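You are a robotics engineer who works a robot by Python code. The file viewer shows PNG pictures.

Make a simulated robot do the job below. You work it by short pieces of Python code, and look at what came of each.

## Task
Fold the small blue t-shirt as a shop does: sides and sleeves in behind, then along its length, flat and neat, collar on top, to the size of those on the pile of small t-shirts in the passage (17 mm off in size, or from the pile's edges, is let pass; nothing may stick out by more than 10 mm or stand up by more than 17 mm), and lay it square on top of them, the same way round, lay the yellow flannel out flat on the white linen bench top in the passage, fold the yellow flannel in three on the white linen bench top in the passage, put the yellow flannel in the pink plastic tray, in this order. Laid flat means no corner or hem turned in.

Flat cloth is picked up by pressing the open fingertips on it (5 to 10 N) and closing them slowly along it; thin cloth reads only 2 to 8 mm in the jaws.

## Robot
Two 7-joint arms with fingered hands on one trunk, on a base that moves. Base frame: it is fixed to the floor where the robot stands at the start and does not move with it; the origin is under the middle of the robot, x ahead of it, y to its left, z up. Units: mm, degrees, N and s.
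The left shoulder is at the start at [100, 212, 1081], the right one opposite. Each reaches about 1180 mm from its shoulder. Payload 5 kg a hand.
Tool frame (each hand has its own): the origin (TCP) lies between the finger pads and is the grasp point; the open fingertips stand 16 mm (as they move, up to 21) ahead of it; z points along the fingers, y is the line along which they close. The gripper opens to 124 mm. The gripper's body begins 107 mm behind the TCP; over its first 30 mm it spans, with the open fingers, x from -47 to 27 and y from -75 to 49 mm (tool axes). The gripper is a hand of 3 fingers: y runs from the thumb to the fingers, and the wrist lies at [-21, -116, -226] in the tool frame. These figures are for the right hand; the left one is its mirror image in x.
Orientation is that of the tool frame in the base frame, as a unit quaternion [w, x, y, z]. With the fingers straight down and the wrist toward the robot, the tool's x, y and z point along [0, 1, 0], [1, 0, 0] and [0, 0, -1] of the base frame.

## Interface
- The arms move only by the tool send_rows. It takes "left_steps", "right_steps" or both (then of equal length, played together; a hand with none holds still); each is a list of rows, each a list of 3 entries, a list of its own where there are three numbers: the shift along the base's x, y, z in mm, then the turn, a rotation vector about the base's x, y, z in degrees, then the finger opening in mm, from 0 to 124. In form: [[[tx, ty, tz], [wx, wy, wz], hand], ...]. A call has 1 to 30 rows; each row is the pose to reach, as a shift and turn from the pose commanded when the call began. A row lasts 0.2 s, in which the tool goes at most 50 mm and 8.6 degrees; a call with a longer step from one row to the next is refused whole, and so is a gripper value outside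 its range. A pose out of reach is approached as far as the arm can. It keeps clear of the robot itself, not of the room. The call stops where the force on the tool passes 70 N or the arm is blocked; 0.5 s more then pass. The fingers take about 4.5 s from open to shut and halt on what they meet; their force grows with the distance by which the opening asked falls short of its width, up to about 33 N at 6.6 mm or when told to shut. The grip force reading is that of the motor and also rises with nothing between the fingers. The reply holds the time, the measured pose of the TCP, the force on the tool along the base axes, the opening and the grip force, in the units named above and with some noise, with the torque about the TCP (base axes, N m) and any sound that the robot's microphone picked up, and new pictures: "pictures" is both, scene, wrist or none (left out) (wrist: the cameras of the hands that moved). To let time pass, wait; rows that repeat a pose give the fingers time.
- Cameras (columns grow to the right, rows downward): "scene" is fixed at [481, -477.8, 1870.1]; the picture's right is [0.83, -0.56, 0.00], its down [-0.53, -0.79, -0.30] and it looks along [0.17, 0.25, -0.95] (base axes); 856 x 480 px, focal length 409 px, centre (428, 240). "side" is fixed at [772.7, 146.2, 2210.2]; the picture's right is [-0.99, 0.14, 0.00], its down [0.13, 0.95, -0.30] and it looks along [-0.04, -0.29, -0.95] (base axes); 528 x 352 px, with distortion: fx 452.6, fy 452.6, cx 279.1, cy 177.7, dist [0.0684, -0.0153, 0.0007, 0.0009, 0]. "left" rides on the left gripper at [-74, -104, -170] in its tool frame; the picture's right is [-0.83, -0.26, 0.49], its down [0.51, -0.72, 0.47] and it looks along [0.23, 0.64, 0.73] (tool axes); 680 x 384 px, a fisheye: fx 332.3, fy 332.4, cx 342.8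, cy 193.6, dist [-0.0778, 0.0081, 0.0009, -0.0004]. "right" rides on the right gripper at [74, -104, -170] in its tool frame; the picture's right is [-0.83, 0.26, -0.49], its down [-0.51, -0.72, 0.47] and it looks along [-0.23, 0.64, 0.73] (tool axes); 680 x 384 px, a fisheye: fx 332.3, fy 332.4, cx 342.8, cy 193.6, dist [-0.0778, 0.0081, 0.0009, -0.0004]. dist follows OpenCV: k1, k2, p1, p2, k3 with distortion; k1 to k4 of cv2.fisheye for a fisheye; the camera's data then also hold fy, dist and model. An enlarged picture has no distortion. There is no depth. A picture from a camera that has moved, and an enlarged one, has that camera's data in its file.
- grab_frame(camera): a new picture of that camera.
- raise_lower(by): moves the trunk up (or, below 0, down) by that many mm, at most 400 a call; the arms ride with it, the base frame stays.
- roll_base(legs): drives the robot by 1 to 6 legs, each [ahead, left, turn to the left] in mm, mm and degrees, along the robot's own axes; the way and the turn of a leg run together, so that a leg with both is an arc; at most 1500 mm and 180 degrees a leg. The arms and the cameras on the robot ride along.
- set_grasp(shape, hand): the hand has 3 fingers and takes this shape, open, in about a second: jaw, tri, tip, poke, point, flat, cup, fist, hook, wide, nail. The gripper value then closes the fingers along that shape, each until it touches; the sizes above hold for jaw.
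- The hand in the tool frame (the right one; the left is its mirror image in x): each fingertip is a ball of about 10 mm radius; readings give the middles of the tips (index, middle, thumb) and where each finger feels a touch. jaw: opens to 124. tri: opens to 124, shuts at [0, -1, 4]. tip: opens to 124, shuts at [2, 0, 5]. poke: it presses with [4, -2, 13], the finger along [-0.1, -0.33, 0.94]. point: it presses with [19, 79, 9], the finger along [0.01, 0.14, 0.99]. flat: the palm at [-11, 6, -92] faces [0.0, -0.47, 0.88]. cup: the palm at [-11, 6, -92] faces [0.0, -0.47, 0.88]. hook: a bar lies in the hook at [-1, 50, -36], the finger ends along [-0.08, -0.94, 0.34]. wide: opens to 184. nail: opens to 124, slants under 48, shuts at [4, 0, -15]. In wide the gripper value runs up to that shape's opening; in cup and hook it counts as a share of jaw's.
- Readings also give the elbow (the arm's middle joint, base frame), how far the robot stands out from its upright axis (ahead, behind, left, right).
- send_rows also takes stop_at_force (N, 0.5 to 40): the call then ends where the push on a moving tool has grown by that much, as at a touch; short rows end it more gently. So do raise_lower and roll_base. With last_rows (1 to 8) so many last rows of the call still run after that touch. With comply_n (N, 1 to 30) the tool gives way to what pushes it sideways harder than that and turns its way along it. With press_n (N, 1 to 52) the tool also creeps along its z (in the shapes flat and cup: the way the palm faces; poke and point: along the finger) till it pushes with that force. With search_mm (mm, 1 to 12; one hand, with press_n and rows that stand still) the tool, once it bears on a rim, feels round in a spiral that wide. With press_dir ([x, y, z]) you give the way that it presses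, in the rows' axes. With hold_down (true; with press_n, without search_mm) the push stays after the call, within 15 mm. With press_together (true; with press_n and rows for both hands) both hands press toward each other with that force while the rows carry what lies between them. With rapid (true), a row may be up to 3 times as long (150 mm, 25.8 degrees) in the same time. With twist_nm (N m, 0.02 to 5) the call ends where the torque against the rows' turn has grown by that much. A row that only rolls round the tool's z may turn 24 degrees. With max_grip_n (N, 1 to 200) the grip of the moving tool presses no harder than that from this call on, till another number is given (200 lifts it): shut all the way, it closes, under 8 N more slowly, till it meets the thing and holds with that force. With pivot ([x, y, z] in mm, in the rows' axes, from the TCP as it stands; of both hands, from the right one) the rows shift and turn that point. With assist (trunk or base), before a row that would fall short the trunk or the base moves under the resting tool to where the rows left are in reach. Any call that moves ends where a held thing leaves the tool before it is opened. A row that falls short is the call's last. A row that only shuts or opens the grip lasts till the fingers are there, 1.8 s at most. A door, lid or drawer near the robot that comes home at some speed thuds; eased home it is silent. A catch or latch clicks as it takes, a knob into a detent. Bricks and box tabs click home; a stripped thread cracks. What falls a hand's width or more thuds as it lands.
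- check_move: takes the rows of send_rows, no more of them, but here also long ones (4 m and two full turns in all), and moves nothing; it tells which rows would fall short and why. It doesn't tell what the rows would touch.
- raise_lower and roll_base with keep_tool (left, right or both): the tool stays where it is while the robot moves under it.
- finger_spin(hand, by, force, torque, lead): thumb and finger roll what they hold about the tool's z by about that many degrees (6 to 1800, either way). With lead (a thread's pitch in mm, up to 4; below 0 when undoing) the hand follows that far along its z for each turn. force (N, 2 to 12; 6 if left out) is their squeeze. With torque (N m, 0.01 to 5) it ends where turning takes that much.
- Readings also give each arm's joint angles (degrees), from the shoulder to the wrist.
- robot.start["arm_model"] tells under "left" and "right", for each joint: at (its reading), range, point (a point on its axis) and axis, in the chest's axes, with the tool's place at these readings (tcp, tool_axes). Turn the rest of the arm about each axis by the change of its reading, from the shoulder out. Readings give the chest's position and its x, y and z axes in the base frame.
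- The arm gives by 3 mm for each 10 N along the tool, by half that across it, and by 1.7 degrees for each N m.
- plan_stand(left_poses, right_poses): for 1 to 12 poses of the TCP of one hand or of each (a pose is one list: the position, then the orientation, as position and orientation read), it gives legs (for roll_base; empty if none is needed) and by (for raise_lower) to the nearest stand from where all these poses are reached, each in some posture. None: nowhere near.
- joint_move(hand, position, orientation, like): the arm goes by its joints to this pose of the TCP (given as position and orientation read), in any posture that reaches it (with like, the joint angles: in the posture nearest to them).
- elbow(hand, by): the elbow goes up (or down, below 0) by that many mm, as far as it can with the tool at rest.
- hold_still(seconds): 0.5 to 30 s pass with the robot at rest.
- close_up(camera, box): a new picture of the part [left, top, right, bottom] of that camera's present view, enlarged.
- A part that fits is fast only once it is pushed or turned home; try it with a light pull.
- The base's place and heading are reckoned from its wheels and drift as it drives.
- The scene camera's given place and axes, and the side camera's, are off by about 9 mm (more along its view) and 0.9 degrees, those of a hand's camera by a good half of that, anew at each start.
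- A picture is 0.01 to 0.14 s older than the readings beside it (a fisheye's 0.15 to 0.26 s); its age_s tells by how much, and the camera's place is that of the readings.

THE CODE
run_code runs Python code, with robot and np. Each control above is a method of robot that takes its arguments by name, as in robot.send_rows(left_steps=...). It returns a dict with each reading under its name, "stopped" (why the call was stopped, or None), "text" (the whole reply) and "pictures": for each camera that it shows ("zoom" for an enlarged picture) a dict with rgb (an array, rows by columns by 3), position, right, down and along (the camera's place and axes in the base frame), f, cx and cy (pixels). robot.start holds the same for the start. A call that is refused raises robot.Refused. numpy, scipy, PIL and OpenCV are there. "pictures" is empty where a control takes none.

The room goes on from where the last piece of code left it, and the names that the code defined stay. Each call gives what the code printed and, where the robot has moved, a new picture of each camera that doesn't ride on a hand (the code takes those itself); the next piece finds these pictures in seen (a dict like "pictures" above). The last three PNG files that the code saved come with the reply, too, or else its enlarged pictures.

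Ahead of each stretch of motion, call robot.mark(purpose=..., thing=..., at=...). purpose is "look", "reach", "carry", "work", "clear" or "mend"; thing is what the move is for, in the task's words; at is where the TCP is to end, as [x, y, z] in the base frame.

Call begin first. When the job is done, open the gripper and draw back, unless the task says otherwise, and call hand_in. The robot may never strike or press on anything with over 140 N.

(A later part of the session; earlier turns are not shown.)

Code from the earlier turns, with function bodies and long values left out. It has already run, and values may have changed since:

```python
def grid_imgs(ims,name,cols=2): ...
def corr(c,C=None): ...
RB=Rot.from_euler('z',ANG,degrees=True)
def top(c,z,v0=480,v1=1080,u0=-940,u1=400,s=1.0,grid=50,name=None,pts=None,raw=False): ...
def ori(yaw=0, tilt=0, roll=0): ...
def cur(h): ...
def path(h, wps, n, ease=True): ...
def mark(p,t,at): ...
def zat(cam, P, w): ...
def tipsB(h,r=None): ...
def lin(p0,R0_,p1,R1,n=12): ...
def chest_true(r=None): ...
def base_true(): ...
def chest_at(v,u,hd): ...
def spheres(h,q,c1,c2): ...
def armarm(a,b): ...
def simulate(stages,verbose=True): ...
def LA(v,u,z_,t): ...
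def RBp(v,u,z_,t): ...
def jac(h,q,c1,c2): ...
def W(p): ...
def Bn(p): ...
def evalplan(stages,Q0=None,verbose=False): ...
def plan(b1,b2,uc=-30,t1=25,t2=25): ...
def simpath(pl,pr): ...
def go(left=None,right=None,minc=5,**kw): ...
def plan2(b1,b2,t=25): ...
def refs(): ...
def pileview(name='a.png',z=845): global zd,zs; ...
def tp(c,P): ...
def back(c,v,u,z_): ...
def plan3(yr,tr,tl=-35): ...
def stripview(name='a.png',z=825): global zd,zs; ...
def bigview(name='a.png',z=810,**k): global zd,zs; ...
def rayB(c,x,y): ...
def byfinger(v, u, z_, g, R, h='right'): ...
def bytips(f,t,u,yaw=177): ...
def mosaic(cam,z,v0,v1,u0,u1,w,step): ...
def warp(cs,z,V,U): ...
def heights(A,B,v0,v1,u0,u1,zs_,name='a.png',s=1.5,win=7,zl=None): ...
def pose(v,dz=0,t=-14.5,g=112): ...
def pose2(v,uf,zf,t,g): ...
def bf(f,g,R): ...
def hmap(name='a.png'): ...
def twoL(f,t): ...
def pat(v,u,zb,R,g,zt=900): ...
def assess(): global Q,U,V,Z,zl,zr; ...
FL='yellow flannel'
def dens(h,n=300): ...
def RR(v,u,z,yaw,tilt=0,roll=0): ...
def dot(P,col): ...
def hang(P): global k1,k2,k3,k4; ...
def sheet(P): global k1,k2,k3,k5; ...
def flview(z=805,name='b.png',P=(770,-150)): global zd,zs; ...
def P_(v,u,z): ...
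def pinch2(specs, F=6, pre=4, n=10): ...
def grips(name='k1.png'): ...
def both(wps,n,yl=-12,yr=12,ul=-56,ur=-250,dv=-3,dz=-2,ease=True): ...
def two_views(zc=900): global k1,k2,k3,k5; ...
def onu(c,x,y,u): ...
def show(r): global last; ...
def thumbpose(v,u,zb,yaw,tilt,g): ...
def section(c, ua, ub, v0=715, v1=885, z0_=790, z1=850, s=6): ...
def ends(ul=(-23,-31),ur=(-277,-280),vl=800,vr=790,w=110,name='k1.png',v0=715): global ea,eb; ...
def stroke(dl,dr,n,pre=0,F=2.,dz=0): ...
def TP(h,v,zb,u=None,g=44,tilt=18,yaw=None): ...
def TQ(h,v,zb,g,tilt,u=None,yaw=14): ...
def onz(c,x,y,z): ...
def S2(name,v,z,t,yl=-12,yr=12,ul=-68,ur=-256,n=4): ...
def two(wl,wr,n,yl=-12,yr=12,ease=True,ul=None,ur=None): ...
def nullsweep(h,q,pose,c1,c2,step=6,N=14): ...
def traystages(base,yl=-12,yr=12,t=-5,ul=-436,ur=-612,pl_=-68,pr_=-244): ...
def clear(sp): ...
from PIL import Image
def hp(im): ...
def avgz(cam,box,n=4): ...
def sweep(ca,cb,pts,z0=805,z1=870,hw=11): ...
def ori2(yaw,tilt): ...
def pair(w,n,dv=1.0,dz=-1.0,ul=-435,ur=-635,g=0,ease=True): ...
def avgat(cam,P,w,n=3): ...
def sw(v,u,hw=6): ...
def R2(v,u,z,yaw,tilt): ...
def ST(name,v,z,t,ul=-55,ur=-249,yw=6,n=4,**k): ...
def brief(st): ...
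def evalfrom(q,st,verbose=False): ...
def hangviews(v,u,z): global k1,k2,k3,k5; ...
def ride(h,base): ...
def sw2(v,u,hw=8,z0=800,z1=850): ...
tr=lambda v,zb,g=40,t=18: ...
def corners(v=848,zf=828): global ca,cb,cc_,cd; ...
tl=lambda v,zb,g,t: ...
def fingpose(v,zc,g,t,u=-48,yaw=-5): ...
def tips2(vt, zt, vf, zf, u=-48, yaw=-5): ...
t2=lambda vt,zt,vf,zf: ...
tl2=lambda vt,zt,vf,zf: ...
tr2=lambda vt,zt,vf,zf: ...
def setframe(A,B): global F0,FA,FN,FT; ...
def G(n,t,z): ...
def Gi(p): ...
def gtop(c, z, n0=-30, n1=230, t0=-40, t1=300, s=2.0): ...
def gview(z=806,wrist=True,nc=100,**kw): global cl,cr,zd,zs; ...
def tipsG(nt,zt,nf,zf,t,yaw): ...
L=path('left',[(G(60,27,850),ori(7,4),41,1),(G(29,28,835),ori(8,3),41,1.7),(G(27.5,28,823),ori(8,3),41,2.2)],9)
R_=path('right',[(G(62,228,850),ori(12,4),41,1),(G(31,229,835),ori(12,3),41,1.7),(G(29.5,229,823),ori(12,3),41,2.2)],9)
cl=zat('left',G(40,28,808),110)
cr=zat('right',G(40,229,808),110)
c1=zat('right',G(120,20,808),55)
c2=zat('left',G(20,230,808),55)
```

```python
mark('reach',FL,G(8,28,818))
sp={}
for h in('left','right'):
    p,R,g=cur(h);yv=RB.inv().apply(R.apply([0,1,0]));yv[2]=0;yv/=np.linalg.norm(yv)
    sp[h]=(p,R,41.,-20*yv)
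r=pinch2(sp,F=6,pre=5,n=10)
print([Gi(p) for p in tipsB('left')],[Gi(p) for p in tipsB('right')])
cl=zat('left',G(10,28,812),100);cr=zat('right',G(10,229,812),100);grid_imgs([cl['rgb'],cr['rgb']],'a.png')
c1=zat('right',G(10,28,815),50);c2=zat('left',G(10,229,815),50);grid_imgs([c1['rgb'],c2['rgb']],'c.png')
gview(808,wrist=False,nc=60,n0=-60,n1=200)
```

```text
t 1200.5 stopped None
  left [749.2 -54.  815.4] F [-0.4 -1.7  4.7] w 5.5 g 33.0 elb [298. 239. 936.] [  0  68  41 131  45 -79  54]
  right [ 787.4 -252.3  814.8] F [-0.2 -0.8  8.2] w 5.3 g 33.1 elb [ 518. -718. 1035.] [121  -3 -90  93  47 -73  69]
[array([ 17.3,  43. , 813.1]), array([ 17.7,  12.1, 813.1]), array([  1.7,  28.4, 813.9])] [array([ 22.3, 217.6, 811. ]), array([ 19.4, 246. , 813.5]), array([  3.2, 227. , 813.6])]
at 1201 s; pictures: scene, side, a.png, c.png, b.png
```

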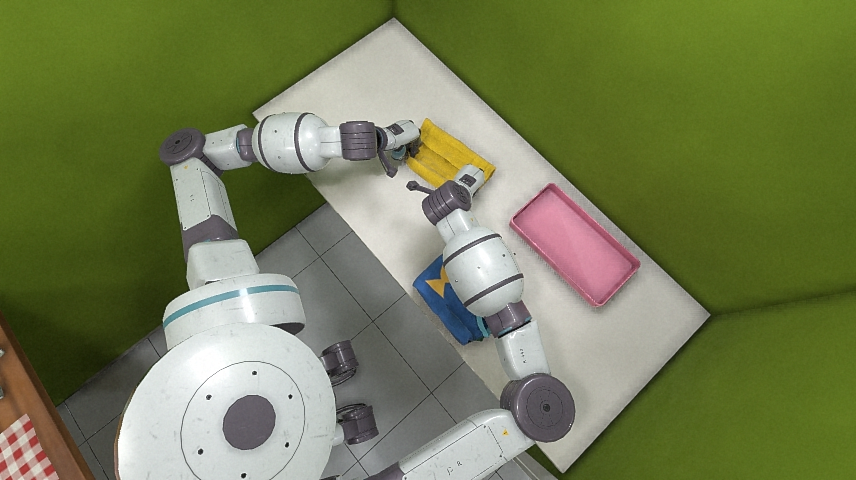

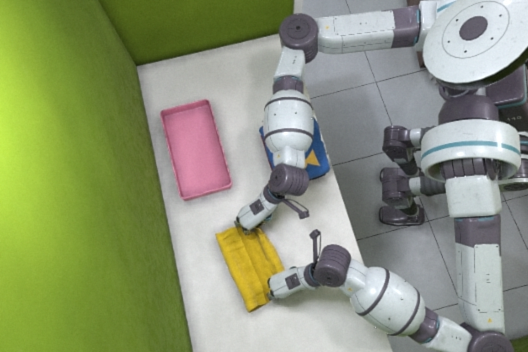

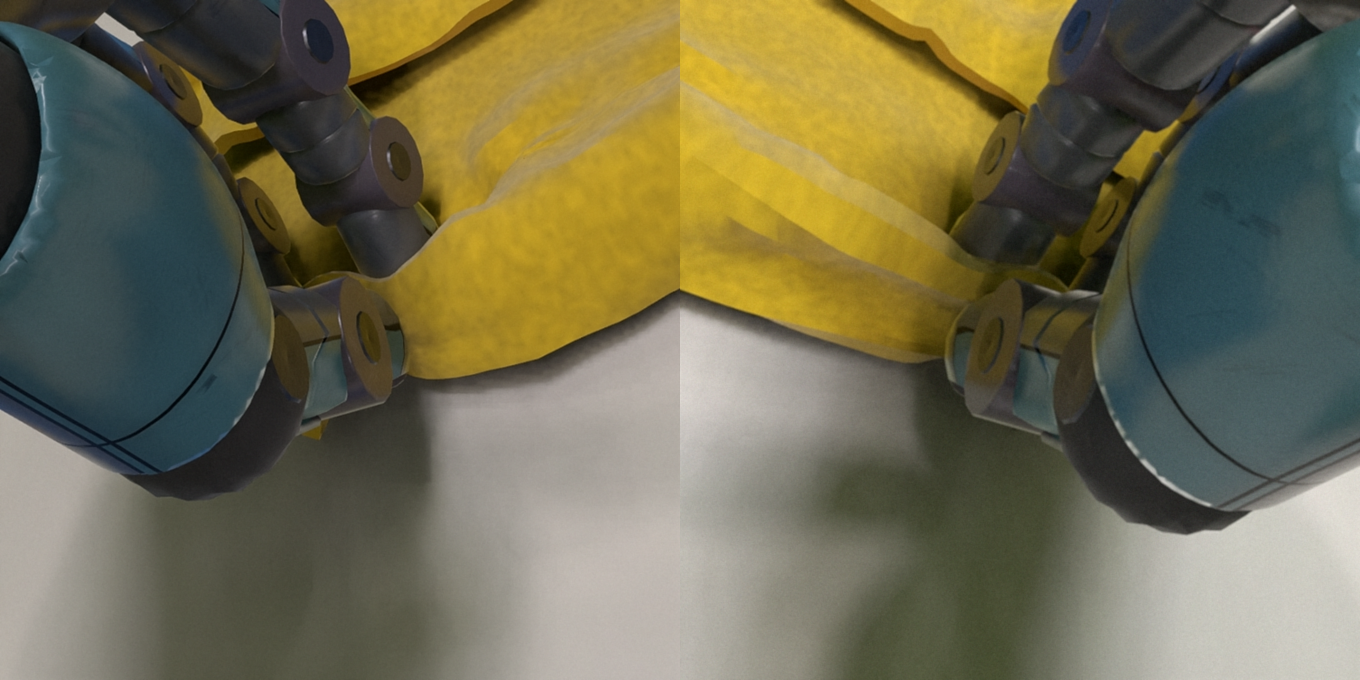

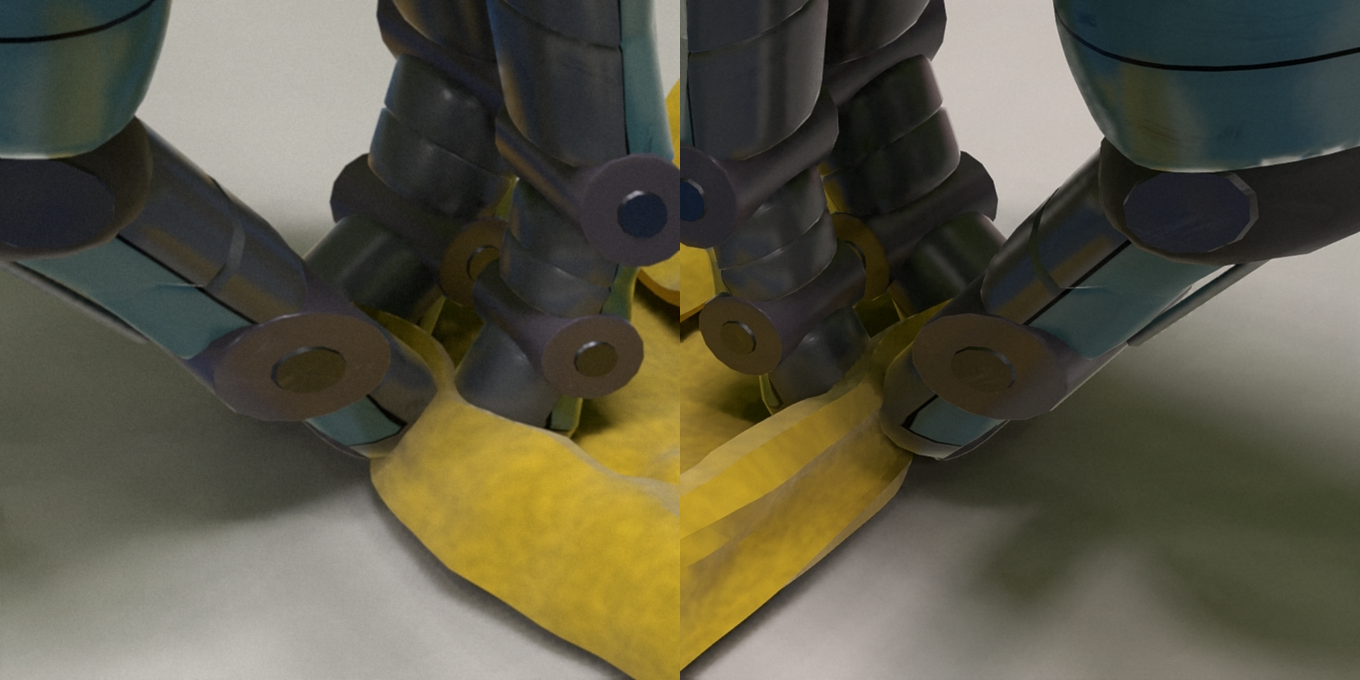

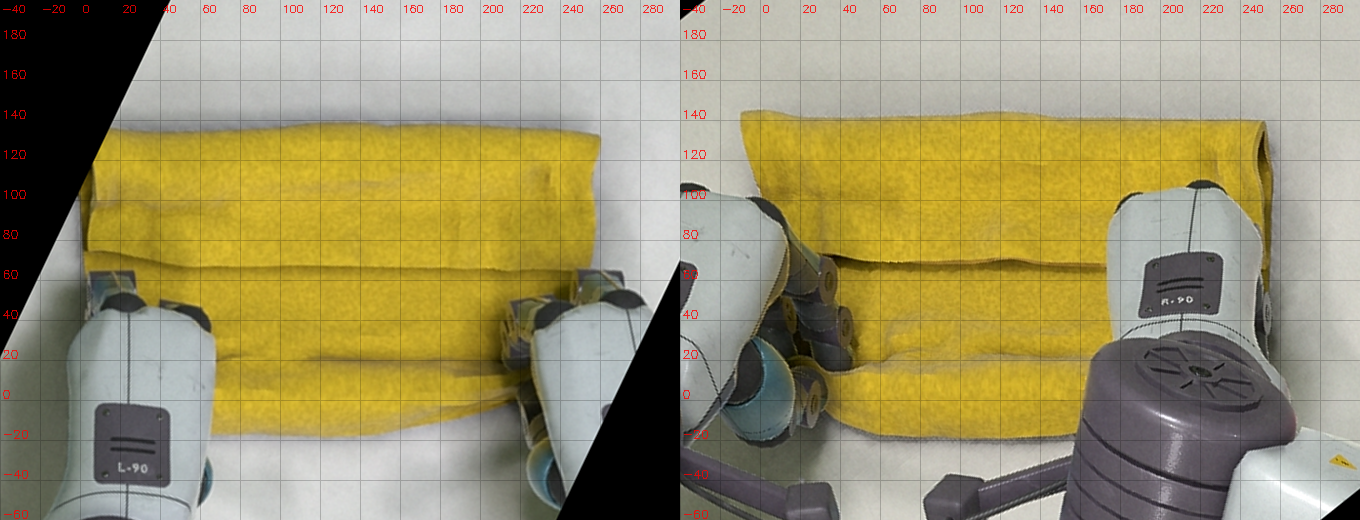

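```python
TS=(58,-283,-28)
def GS(name,n,z,tilt,tl_=30,tr_=228,yl=4,yr=16,k=4,**kw): return dict(name=name,left=(G(n,tl_,z),ori(yl,tilt)),right=(G(n,tr_,z),ori(yr,tilt)),n=k,**kw)
st=[GS('up',40,880,0,yl=8,yr=12),GS('over',108,840,-6,yl=8,yr=12),GS('hover',120,898,0),GS('drive',120,898,0,k=8,base=TS),GS('pinch',125,820,-5),GS('lift',110,960,0),
    ST('tray0',808,960,0,ul=-437,ur=-635,n=10),ST('tray1',850,900,0,ul=-437,ur=-635),ST('tray2',924,829,0,ul=-437,ur=-635)]
brief(st)
```

```text
up          l [  4  76  43 125  56 -83  52] err 0 (55, 'elbow/Lwall') elb [346 240 989] | r [125  -6 -86  85  56 -75  61] err 0 (81, 'thumb/pile') elb [ 525 -69
over        l [  3  87  34 111  64 -72  52] err 0 (56, 'elbow/Lwall') elb [ 397  230 1064] | r [123 -14 -86  65  62 -71  49] err 0 (94, 'knuck/bench') elb [ 532 -6
hover       l [  6  85  39 113  63 -73  46] err 0 (62, 'elbow/Lwall') elb [ 389  233 1053] | r [126 -12 -84  68  61 -69  47] err 0 (100, 'knuck/back') elb [ 532 -6
drive       l [  5  64  55 123  53 -93  43] err 0 (50, 'elbow/bench') elb [453 239 915] | r [125 -20 -83  67  64 -66  39] err 0 (100, 'knuck/back') elb [ 488 -6
pinch       l [  3  63  49 119  52 -88  43] err 0 (45, 'elbow/bench') elb [442 240 906] | r [ 140  -22 -110   61   91  -48   44] err 58 (72, 'knuck/back') elb [
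lift        l [  7  67  60 123  58 -99  43] err 0 (48, 'elbow/bench') elb [475 237 939] | r [137 -19 -88  68  77 -63  41] err 0 (92, 'knuck/back') elb [ 480 -61
tray0       l [ -6 123  46 123  72 -75  93] err 0 (60, 'elbow/Lwall') elb [ 654   28 1276] | r [135  21 -89  90  79 -62  32] err 0 (14, 'fore0/Rwall') elb [ 311 -8
tray1       l [-12 123  44 119  66 -70  93] err 0 (117, 'knuck/tray') elb [ 671   15 1253] | r [131  16 -91  83  77 -58  30] err 0 (17, 'fore0/Rwall') elb [ 341 -8
tray2       l [-20 125  42 108  62 -61  91] err 0 (46, 'knuck/tray') elb [ 693  -12 1224] | r [125   8 -92  66  77 -53  22] err 0 (35, 'fore0/Rwall') elb [ 392 -8
((14, 'tray0 right fore0/Rwall'), 58)
at 1201 s; pictures: none, as the robot has not moved
```

```python
def trial(TS,yl,yr,tilt,verbose=False):
    st=[GS('up',40,880,0,yl=8,yr=12,k=2),GS('over',108,840,-6,yl=8,yr=12,k=2),GS('hover',120,880,0,yl=yl,yr=yr,k=2),GS('drive',120,880,0,k=6,base=TS,yl=yl,yr=yr),GS('pinch',122,820,tilt,yl=yl,yr=yr),GS('lift',100,960,0,yl=yl,yr=yr),
    ST('tray0',808,960,0,ul=-437,ur=-632,n=10),ST('tray1',850,900,0,ul=-437,ur=-632,n=3),ST('tray2',924,829,0,ul=-437,ur=-632,n=3)]
    if verbose: brief(st)
    else: return evalplan(st)[:2]
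for TS in [(58,-283,-28),(70,-283,-28),(80,-283,-28),(70,-300,-24),(80,-290,-24),(90,-280,-26)]:
    for yl,yr,tilt in[(6,12,-5),(6,12,-2)]:
        print(TS,yl,yr,tilt,trial(TS,yl,yr,tilt))
```

```text
(58, -283, -28) 6 12 -5 ((16, 'tray0 right fore0/Rwall'), 20)
(58, -283, -28) 6 12 -2 ((17, 'tray0 right fore0/Rwall'), 0)
(70, -283, -28) 6 12 -5 ((13, 'tray0 right fore0/Rwall'), 0)
(70, -283, -28) 6 12 -2 ((13, 'tray0 right fore0/Rwall'), 0)
(80, -283, -28) 6 12 -5 ((10, 'tray0 right fore0/Rwall'), 0)
(80, -283, -28) 6 12 -2 ((10, 'tray0 right fore0/Rwall'), 0)
(70, -300, -24) 6 12 -5 ((-1, 'tray0 right fore0/Rwall'), 0)
(70, -300, -24) 6 12 -2 ((-1, 'tray0 right fore0/Rwall'), 0)
(80, -290, -24) 6 12 -5 ((0, 'tray0 right fore0/Rwall'), 0)
(80, -290, -24) 6 12 -2 ((0, 'tray0 right fore0/Rwall'), 0)
(90, -280, -26) 6 12 -5 ((5, 'tray0 right fore0/Rwall'), 0)
(90, -280, -26) 6 12 -2 ((5, 'tray0 right fore0/Rwall'), 0)
at 1201 s; pictures: none, as the robot has not moved
```

```python
mark('work',FL,G(0,28,836))
print(Gi(cur('left')[0]),Gi(cur('right')[0]))
L=path('left',[(G(6,28,826),ori(7,3),0,1),(G(0,28,836),ori(0,4),0,3.5)],7)
R_=path('right',[(G(6,230,826),ori(11,3),0,1),(G(-29,227,836),ori(5,4),0,3.5)],7)
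r=go(left=L,right=R_)
flview(808,P=(800,-160))
cl=zat('left',G(10,70,812),150);cr=zat('right',G(-10,190,812),150);grid_imgs([cl['rgb'],cr['rgb']],'a.png')
```

```text
[  7.4  27.8 815.4] [  9.5 229.7 814.8]
sim left [  0  65  46 132  51 -77  43] err 0 (56, 'elbow/Lwall')
sim right [122  -3 -90 100  46 -82  79] err 0 (71, 'thumb/pile')
sim arm-arm (14, 'cam/cam')
t 1202.6 stopped None
  left [742.9 -54.6 832.7] F [ 0.   0.  -0.4] w 1.1 g 32.8 elb [288. 239. 927.] [  0  66  45 132  51 -78  43]
  right [ 749.1 -256.4  831.4] F [-1.2  0.2 -2.2] w 4.9 g 32.8 elb [ 519. -720. 1045.] [122  -2 -90 100  46 -82  78]
at 1203 s; pictures: scene, side, b.png, a.png
```

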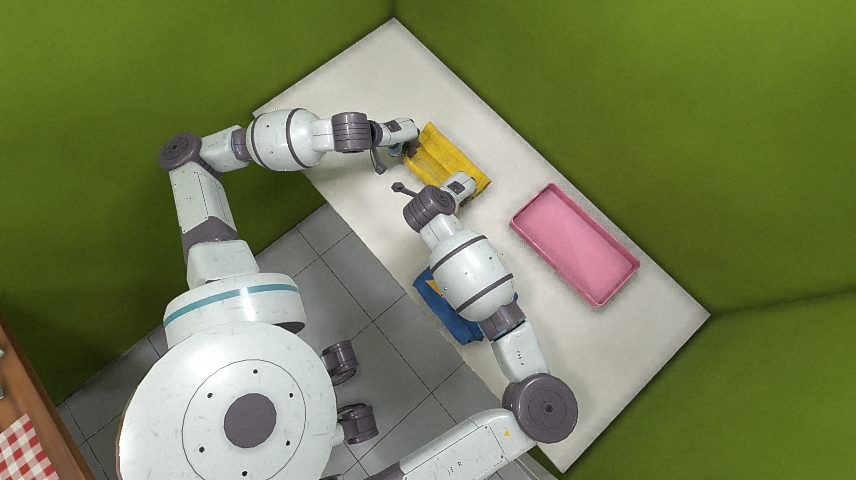

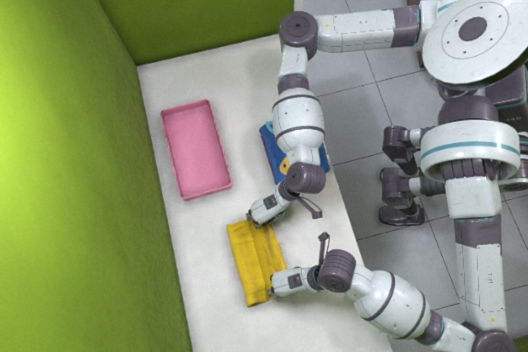

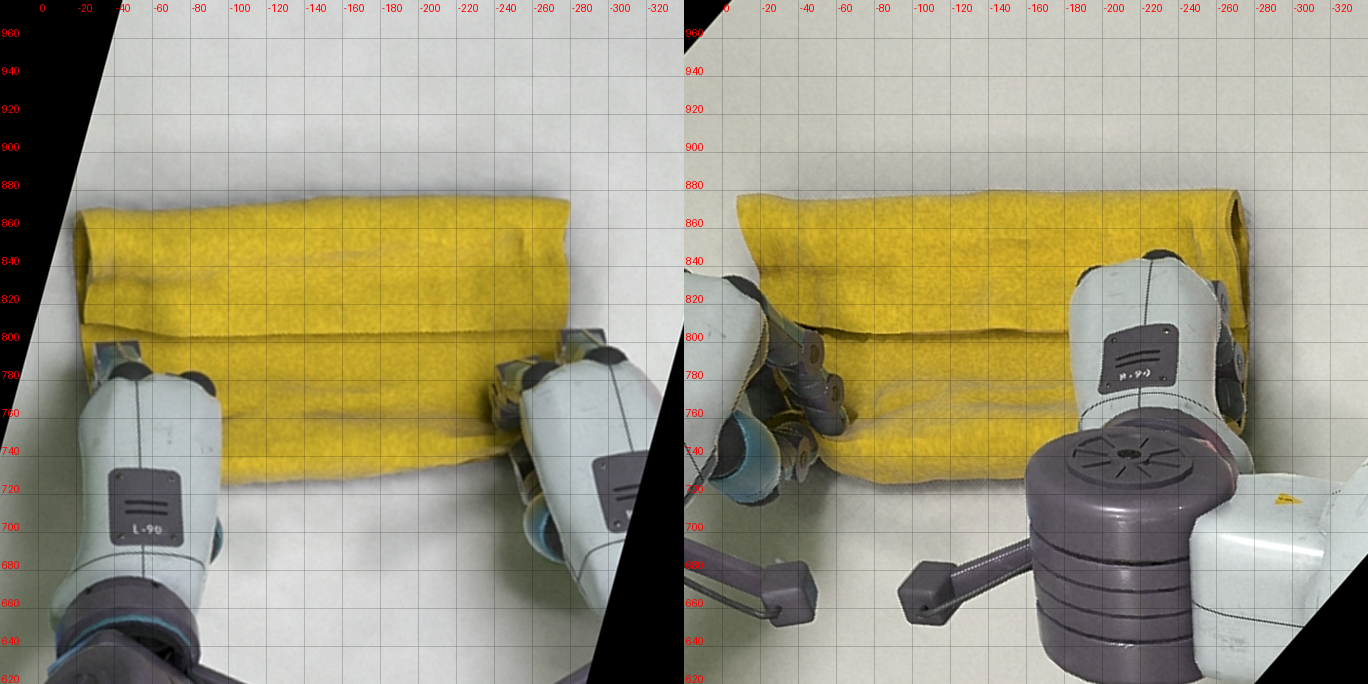

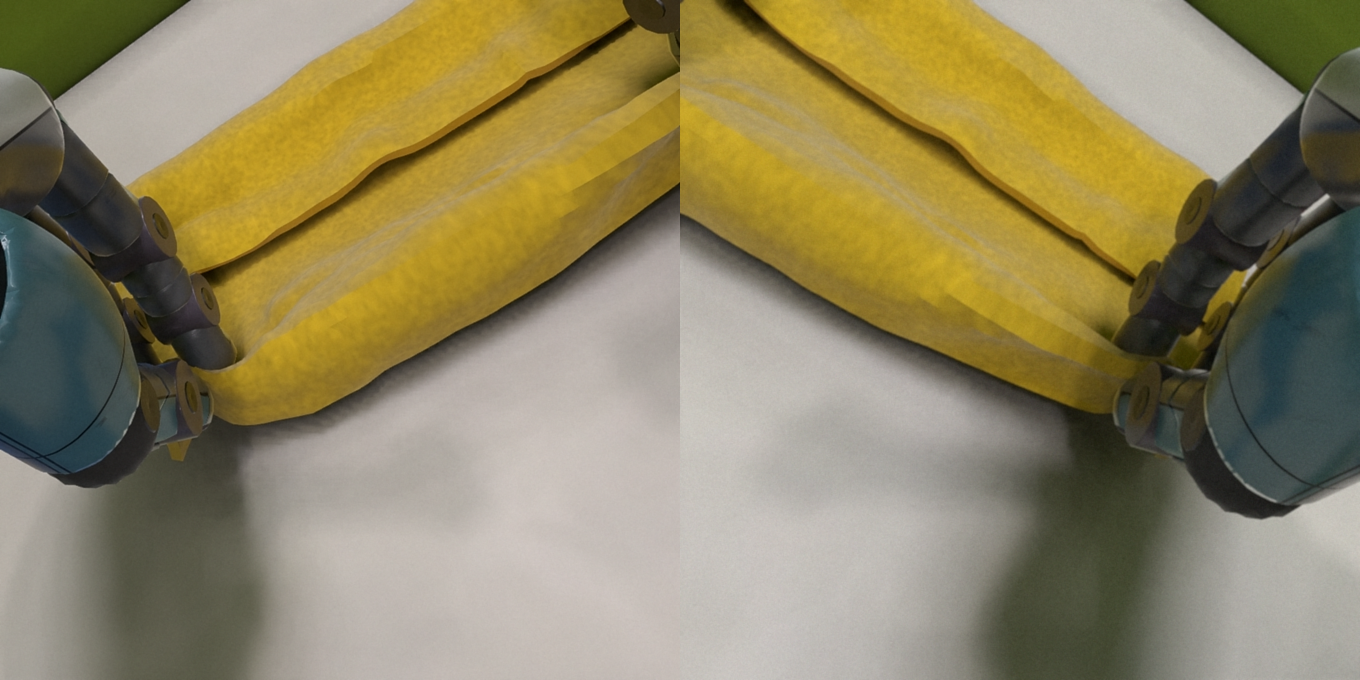

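```python
mark('work',FL,[828,-53,846])
L=path('left',[([762,-54,854],ori(0,3),0,1),([794,-53.5,861],ori(0,-2),0,2),([826,-53,847],ori(0,-7),0,3.1)],10)
R_=path('right',[([768,-256,854],ori(5,3),0,1),([800,-255.5,861],ori(5,-2),0,2),([832,-255,847],ori(5,-7),0,3.1)],10)
r=go(left=L,right=R_)
flview(812,P=(820,-150))
cl=zat('left',[825,-90,825],130);cr=zat('right',[830,-220,825],130);grid_imgs([cl['rgb'],cr['rgb']],'a.png')
c1=zat('right',[826,-53,830],55);c2=zat('left',[832,-255,830],55);grid_imgs([c1['rgb'],c2['rgb']],'c.png')
```

```text
sim left [  3  85  37 114  67 -73  44] err 0 (53, 'elbow/Lwall')
sim right [123  -9 -86  78  60 -79  62] err 0 (73, 'palm/pile')
sim arm-arm (13, 'cam/cam')
t 1205.1 stopped None
  left [826.  -53.3 846.5] F [-0.  -0.3 -0.3] w 0.6 g 32.9 elb [ 388.  235. 1049.] [  3  85  37 114  67 -73  44]
  right [ 832.5 -255.1  847.5] F [-1.4  0.1 -2. ] w 4.8 g 33.2 elb [ 530. -668. 1056.] [123  -9 -85  77  60 -80  61]
at 1205 s; pictures: scene, side, b.png, a.png, c.png
```

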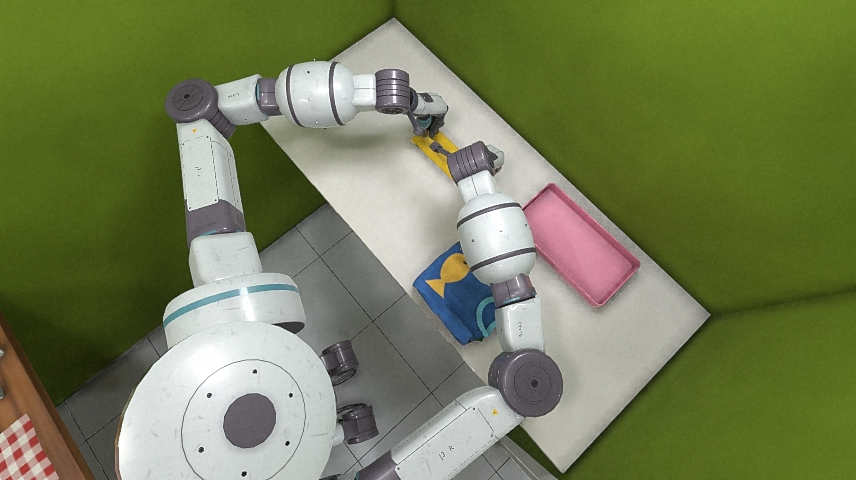

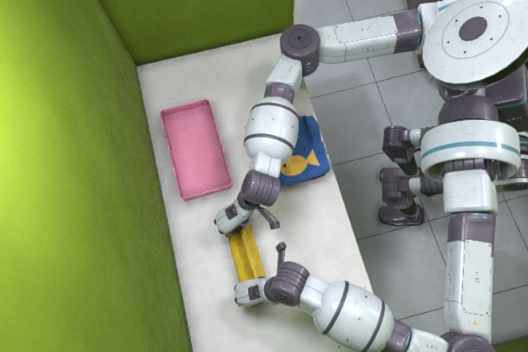

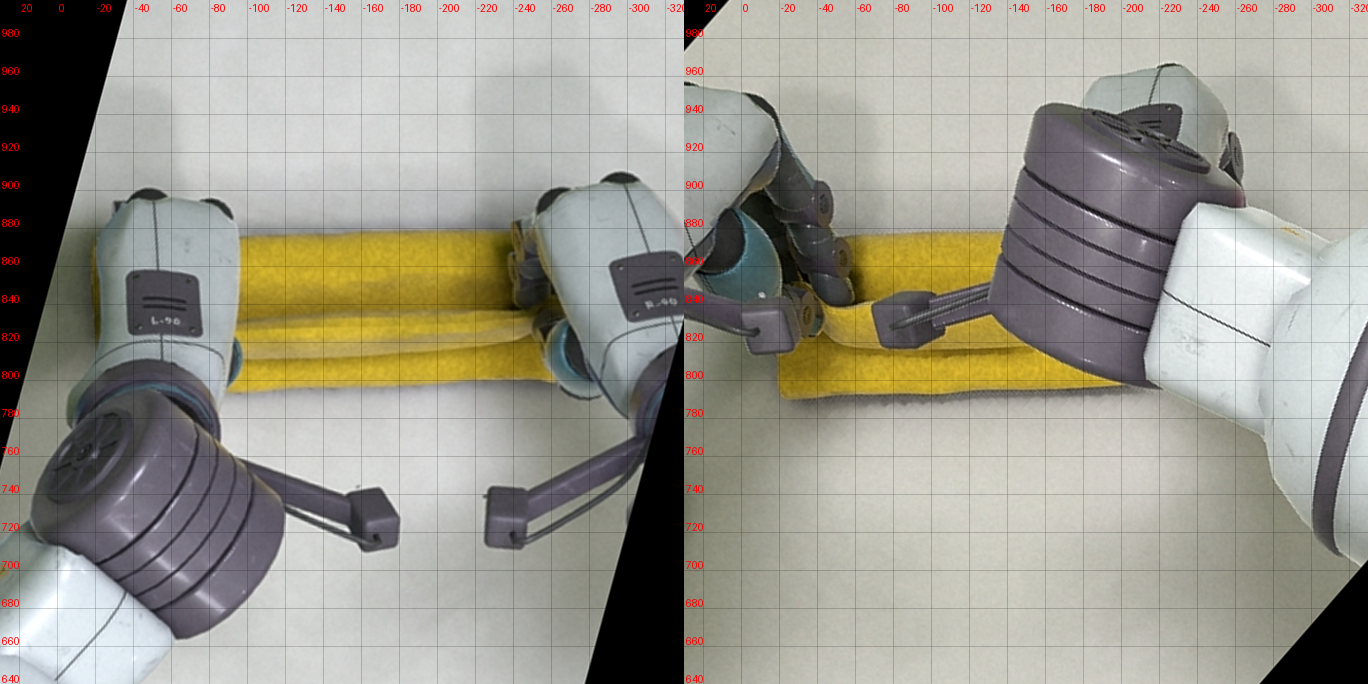

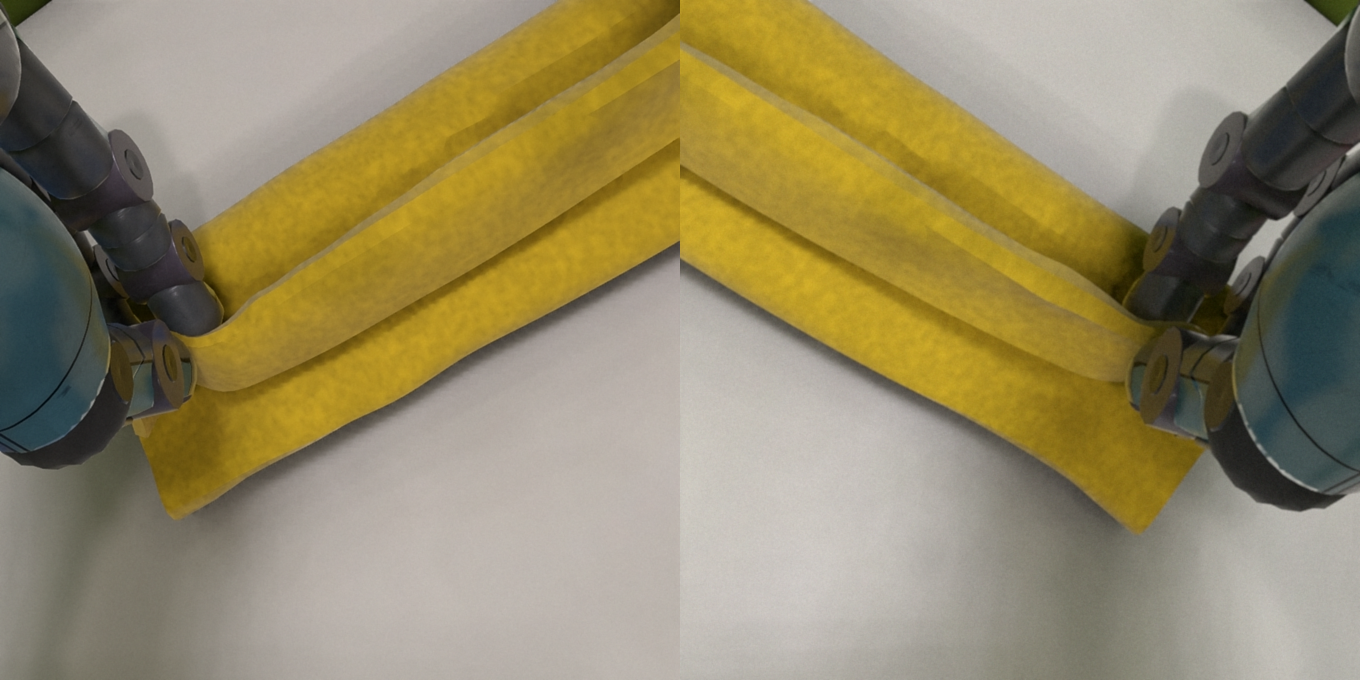

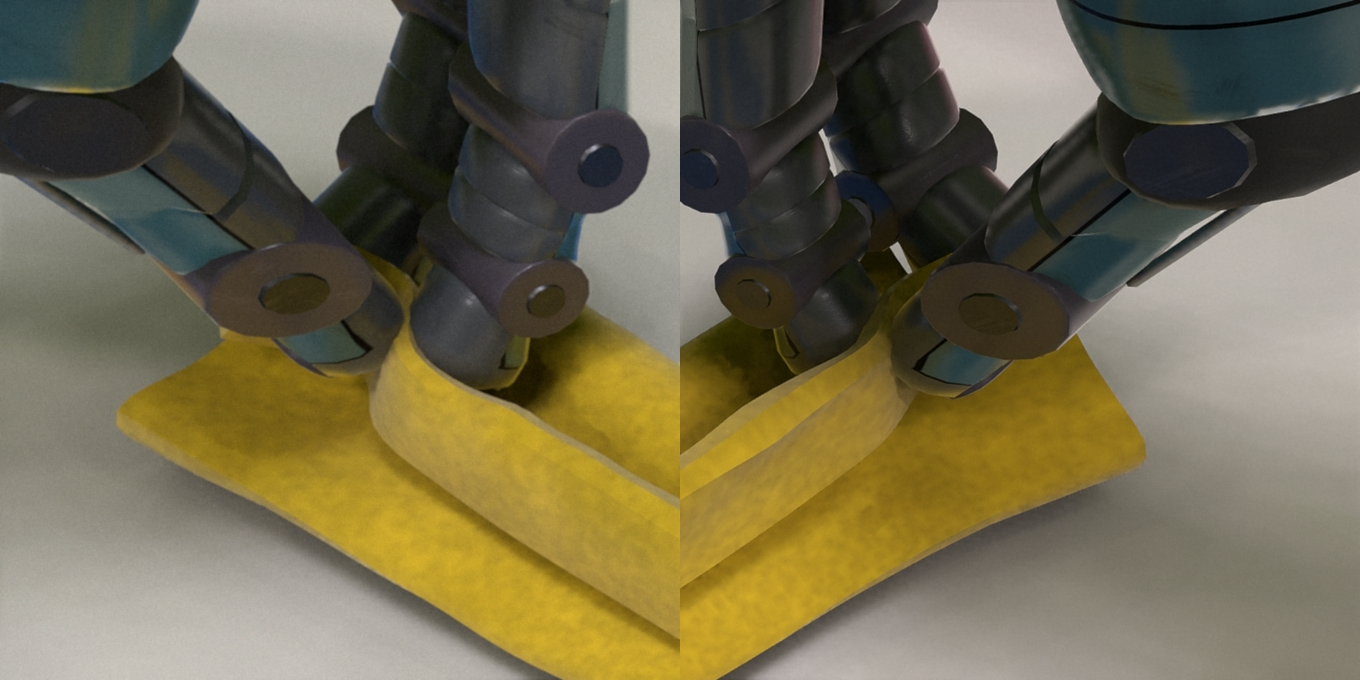

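```python
mark('work',FL,[820,-53,842])
L=path('left',[([831,-53,839],ori(0,-7),0,1)],2)
R_=path('right',[([837,-255,839],ori(5,-7),0,1)],2)
for k in range(1,7):
    s=k/6
    L.append(tips2(820.5-30*s,836+8*s,840.5,833.3,u=-53,yaw=0));R_.append(tips2(826.5-30*s,836+8*s,846.5,833.3,u=-255-1.3*s,yaw=5))
r=go(left=L,right=R_)
cl=zat('left',[825,-90,825],130);cr=zat('right',[830,-220,825],130);grid_imgs([cl['rgb'],cr['rgb']],'a.png')
c1=zat('right',[826,-53,830],55);c2=zat('left',[832,-255,830],55);grid_imgs([c1['rgb'],c2['rgb']],'c.png')
flview(812,P=(820,-150))
```

```text
sim left [  3  87  36 112  72 -75  43] err 0 (61, 'elbow/Lwall')
sim right [122 -10 -84  75  63 -82  59] err 0 (92, 'knuck/bench')
sim arm-arm (13, 'cam/cam')
t 1207.3 stopped None
  left [816.4 -52.8 843.2] F [-0.6  1.  -0.3] w 28.5 g 0.0 elb [ 396.  232. 1062.] [  3  87  36 112  72 -75  43]
  right [ 822.5 -256.7  842.9] F [-1.2 -0.7 -2.3] w 29.3 g 0.0 elb [ 531. -661. 1055.] [123 -10 -85  75  64 -82  59]
at 1208 s; pictures: scene, side, a.png, c.png, b.png
```

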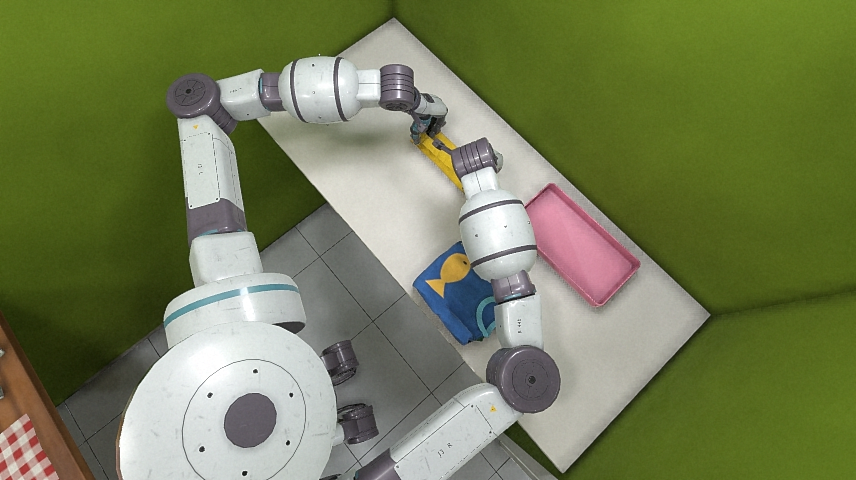

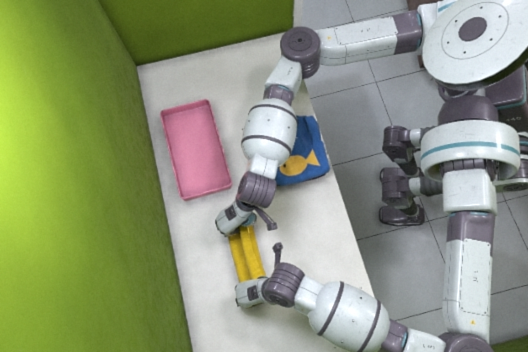

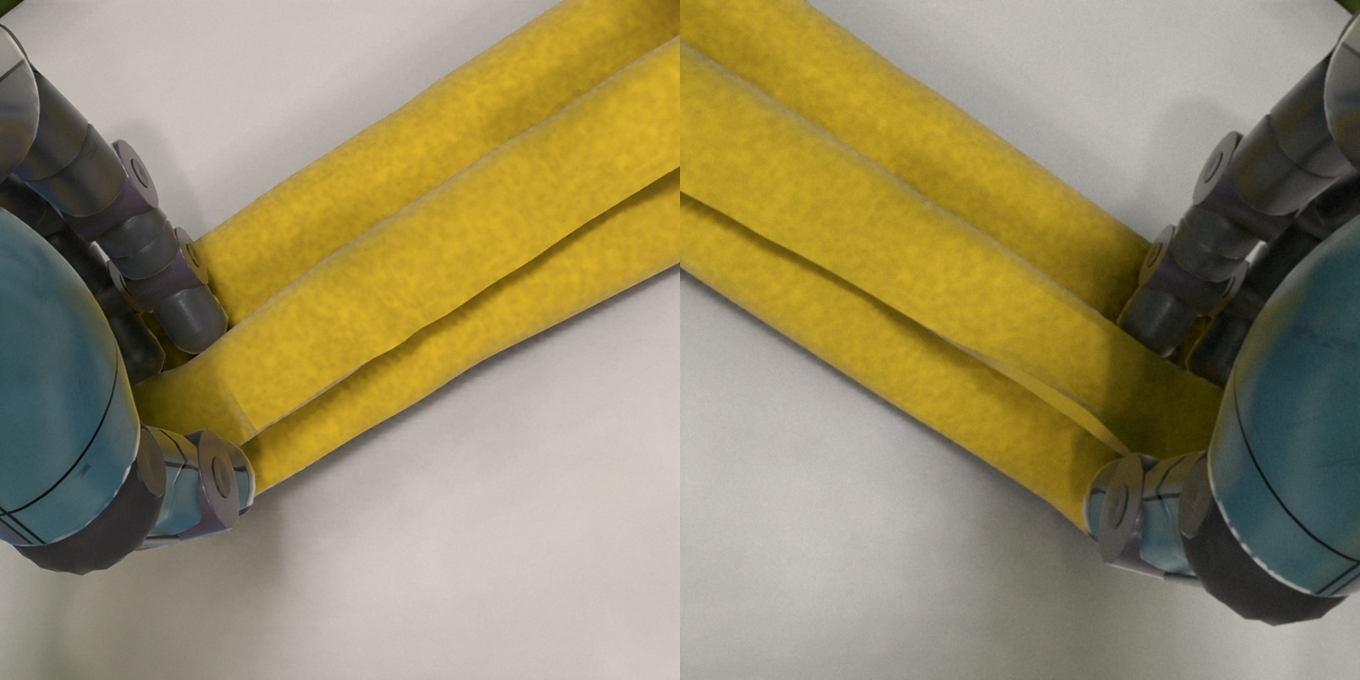

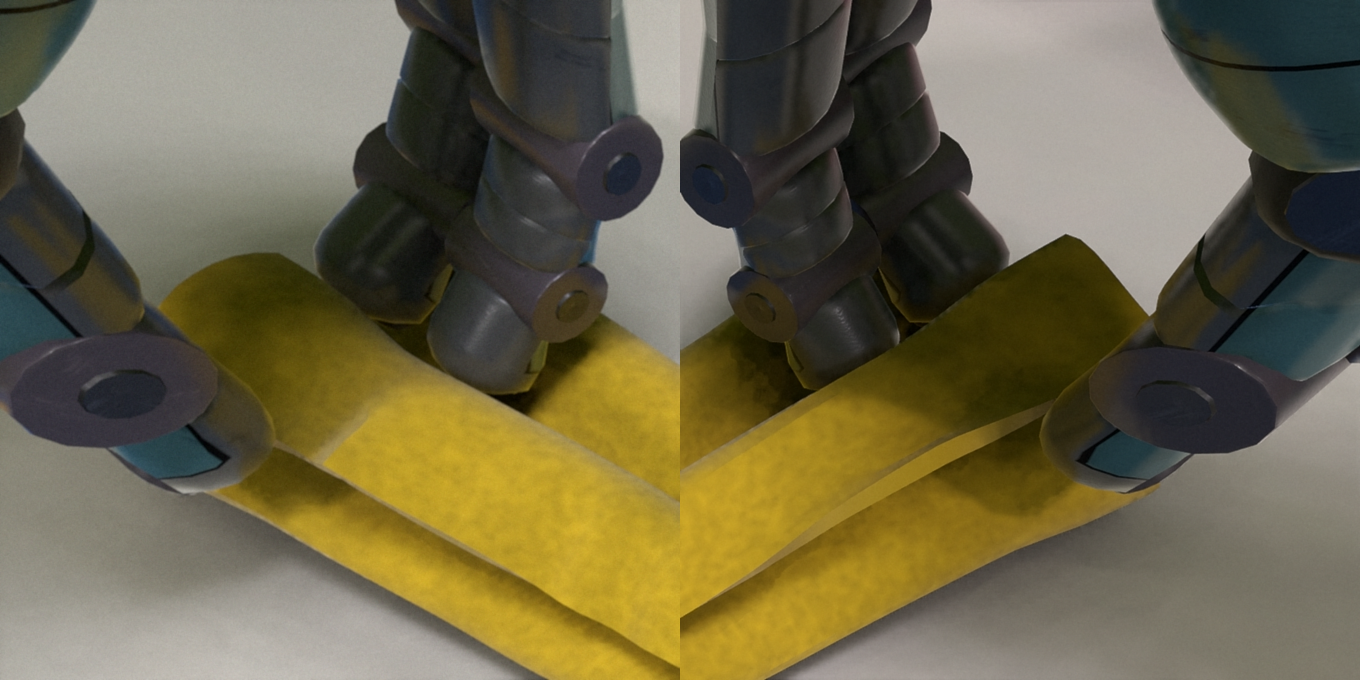

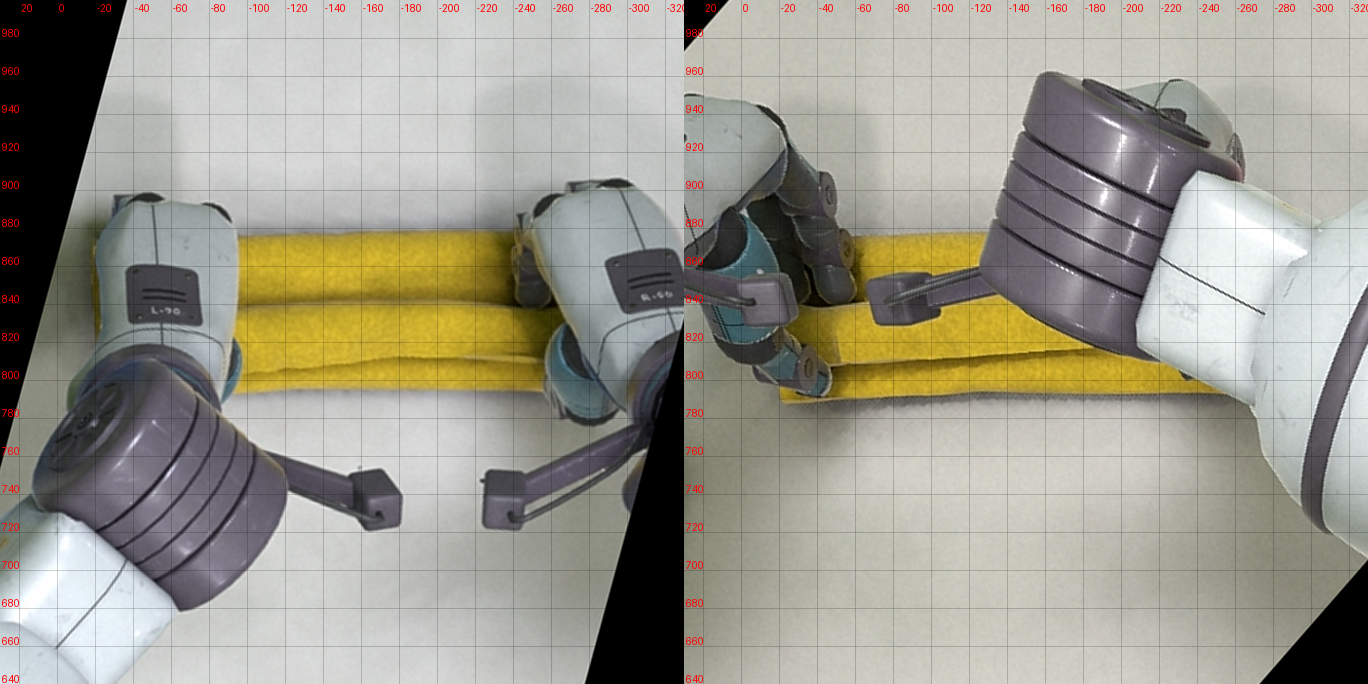

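```python
for nm,c,pts in(('L edge',cl,[(255,432),(420,330),(600,215)]),('R edge',cr,[(1110-680,440),(1000-680,370),(850-680,285)]),('L Zfold',cl,[(230,335),(400,212)]),('R Zfold',cr,[(1110-680,320),(950-680,205)]),('L near',cl,[(260,495),(470,368)]),('R near',cr,[(1085-680,528),(900-680,400)])):
    for x,y in pts: print(nm,[tuple(onz(c,x,y,z)[:2]) for z in(812,822,832,842)])
zd=avgat('side',[820,-160,820],40,5);zs=avgat('scene',[820,-90,820],45,5)
grid_imgs([top(c,825,v0=760,v1=900,u0=-290,u1=-10,s=4.5,grid=10) for c in(zd,)],'a.png')
Image.fromarray(zs['rgb']).save('b.png')
print(tipsB('left').round(),tipsB('right').round(),Bn(np.array(corr(zd)['position'])).round(),Bn(np.array(corr(zs)['position'])).round())
```

```text
L edge [(np.float64(808.2), np.float64(-57.4)), (np.float64(805.6), np.float64(-60.5)), (np.float64(802.9), np.float64(-63.7)), (np.float64(800.3), np.float64(-66.8))]
L edge [(np.float64(812.0), np.float64(-115.7)), (np.float64(809.2), np.float64(-116.3)), (np.float64(806.4), np.float64(-116.8)), (np.float64(803.6), np.float64(-117.3))]
L edge [(np.float64(816.7), np.float64(-173.6)), (np.float64(813.6), np.float64(-171.5)), (np.float64(810.6), np.float64(-169.4)), (np.float64(807.6), np.float64(-167.2))]
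R edge [(np.float64(816.4), np.float64(-257.0)), (np.float64(813.4), np.float64(-253.7)), (np.float64(810.4), np.float64(-250.5)), (np.float64(807.4), np.float64(-247.3))]
R edge [(np.float64(815.8), np.float64(-217.6)), (np.float64(812.8), np.float64(-216.2)), (np.float64(809.9), np.float64(-214.8)), (np.float64(806.9), np.float64(-213.4))]
R edge [(np.float64(812.6), np.float64(-169.8)), (np.float64(809.8), np.float64(-170.7)), (np.float64(806.9), np.float64(-171.5)), (np.float64(804.1), np.float64(-172.3))]
L Zfold [(np.float64(840.0), np.float64(-62.4)), (np.float64(835.9), np.float64(-65.3)), (np.float64(831.8), np.float64(-68.2)), (np.float64(827.7), np.float64(-71.1))]
L Zfold [(np.float64(847.5), np.float64(-128.3)), (np.float64(843.1), np.float64(-128.2)), (np.float64(838.7), np.float64(-128.1)), (np.float64(834.2), np.float64(-128.1))]
R Zfold [(np.float64(848.6), np.float64(-238.9)), (np.float64(844.1), np.float64(-236.5)), (np.float64(839.6), np.float64(-234.1)), (np.float64(835.1), np.float64(-231.7))]
R Zfold [(np.float64(849.6), np.float64(-178.3)), (np.float64(845.0), np.float64(-178.7)), (np.float64(840.5), np.float64(-179.1)), (np.float64(836.0), np.float64(-179.5))]
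L near [(np.float64(790.8), np.float64(-51.2)), (np.float64(789.0), np.float64(-54.6)), (np.float64(787.1), np.float64(-58.1)), (np.float64(785.3), np.float64(-61.5))]
L near [(np.float64(795.9), np.float64(-122.5)), (np.float64(793.8), np.float64(-122.7)), (np.float64(791.7), np.float64(-122.9)), (np.float64(789.6), np.float64(-123.1))]
R near [(np.float64(791.1), np.float64(-262.3)), (np.float64(789.3), np.float64(-258.8)), (np.float64(787.5), np.float64(-255.4)), (np.float64(785.6), np.float64(-251.9))]
R near [(np.float64(793.8), np.float64(-198.8)), (np.float64(791.8), np.float64(-198.3)), (np.float64(789.9), np.float64(-197.8)), (np.float64(787.9), np.float64(-197.3))]
[[840. -61. 833.]
 [839. -37. 833.]
 [790. -53. 844.]] [[ 845. -247.  832.]
 [ 847. -270.  833.]
 [ 797. -259.  844.]] [ 788.   46. 2213.] [ 415. -531. 1869.]
at 1208 s; pictures: b.png
```

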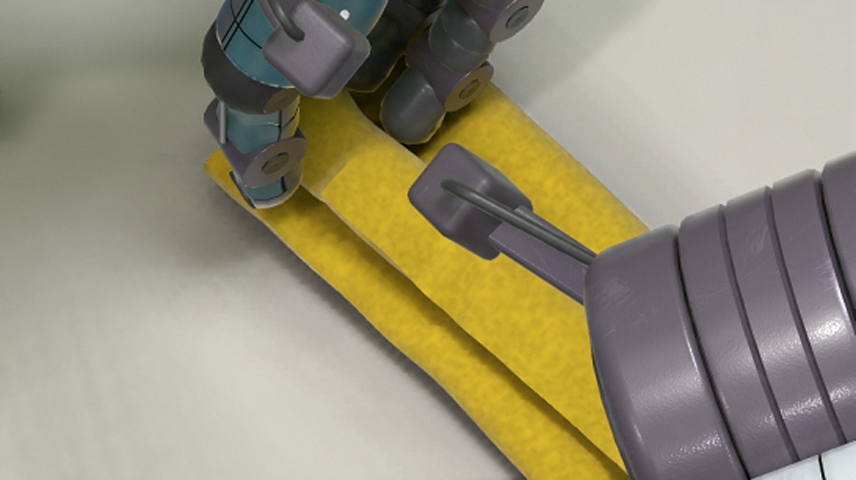

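```python
mark('work',FL,[825,-53,845])
L=[];R_=[]
for k in range(1,6):
    s=k/5
    L.append(tips2(790.5-2*s,844-13*s**1.5,840.5+20*s,833.3+14*s,u=-53,yaw=0));R_.append(tips2(796.5-5*s,844-13*s**1.5,846.5+17*s,833.3+14*s,u=-256,yaw=5))
r=go(left=L,right=R_)
def look2(v=830,w=130,z=825,ul=-53,ur=-255):
    global cl,cr,c1,c2
    cl=zat('left',[v,ul-37,z],w);cr=zat('right',[v+4,ur+35,z],w);grid_imgs([cl['rgb'],cr['rgb']],'a.png')
    c1=zat('right',[v,ul,z+5],55);c2=zat('left',[v+4,ur,z+5],55);grid_imgs([c1['rgb'],c2['rgb']],'c.png')
    flview(815,P=(v,(ul+ur)/2))
look2()
```

```text
sim left [  3  71  39 125  44 -66  47] err 0 (55, 'elbow/Lwall')
sim right [122  -4 -91  93  38 -75  78] err 0 (78, 'barrel/pile')
sim arm-arm (14, 'cam/cam')
t 1209.0 stopped None
  left [823.7 -53.9 844.3] F [-0.  -0.2 -0.8] w 50.9 g 0.0 elb [323. 241. 960.] [  2  72  40 125  44 -66  48]
  right [ 826.5 -255.   843.7] F [-0.8 -0.1 -1.3] w 51.5 g 0.0 elb [ 522. -709. 1048.] [122  -4 -91  92  38 -75  78]
at 1209 s; pictures: scene, side, a.png, c.png, b.png
```

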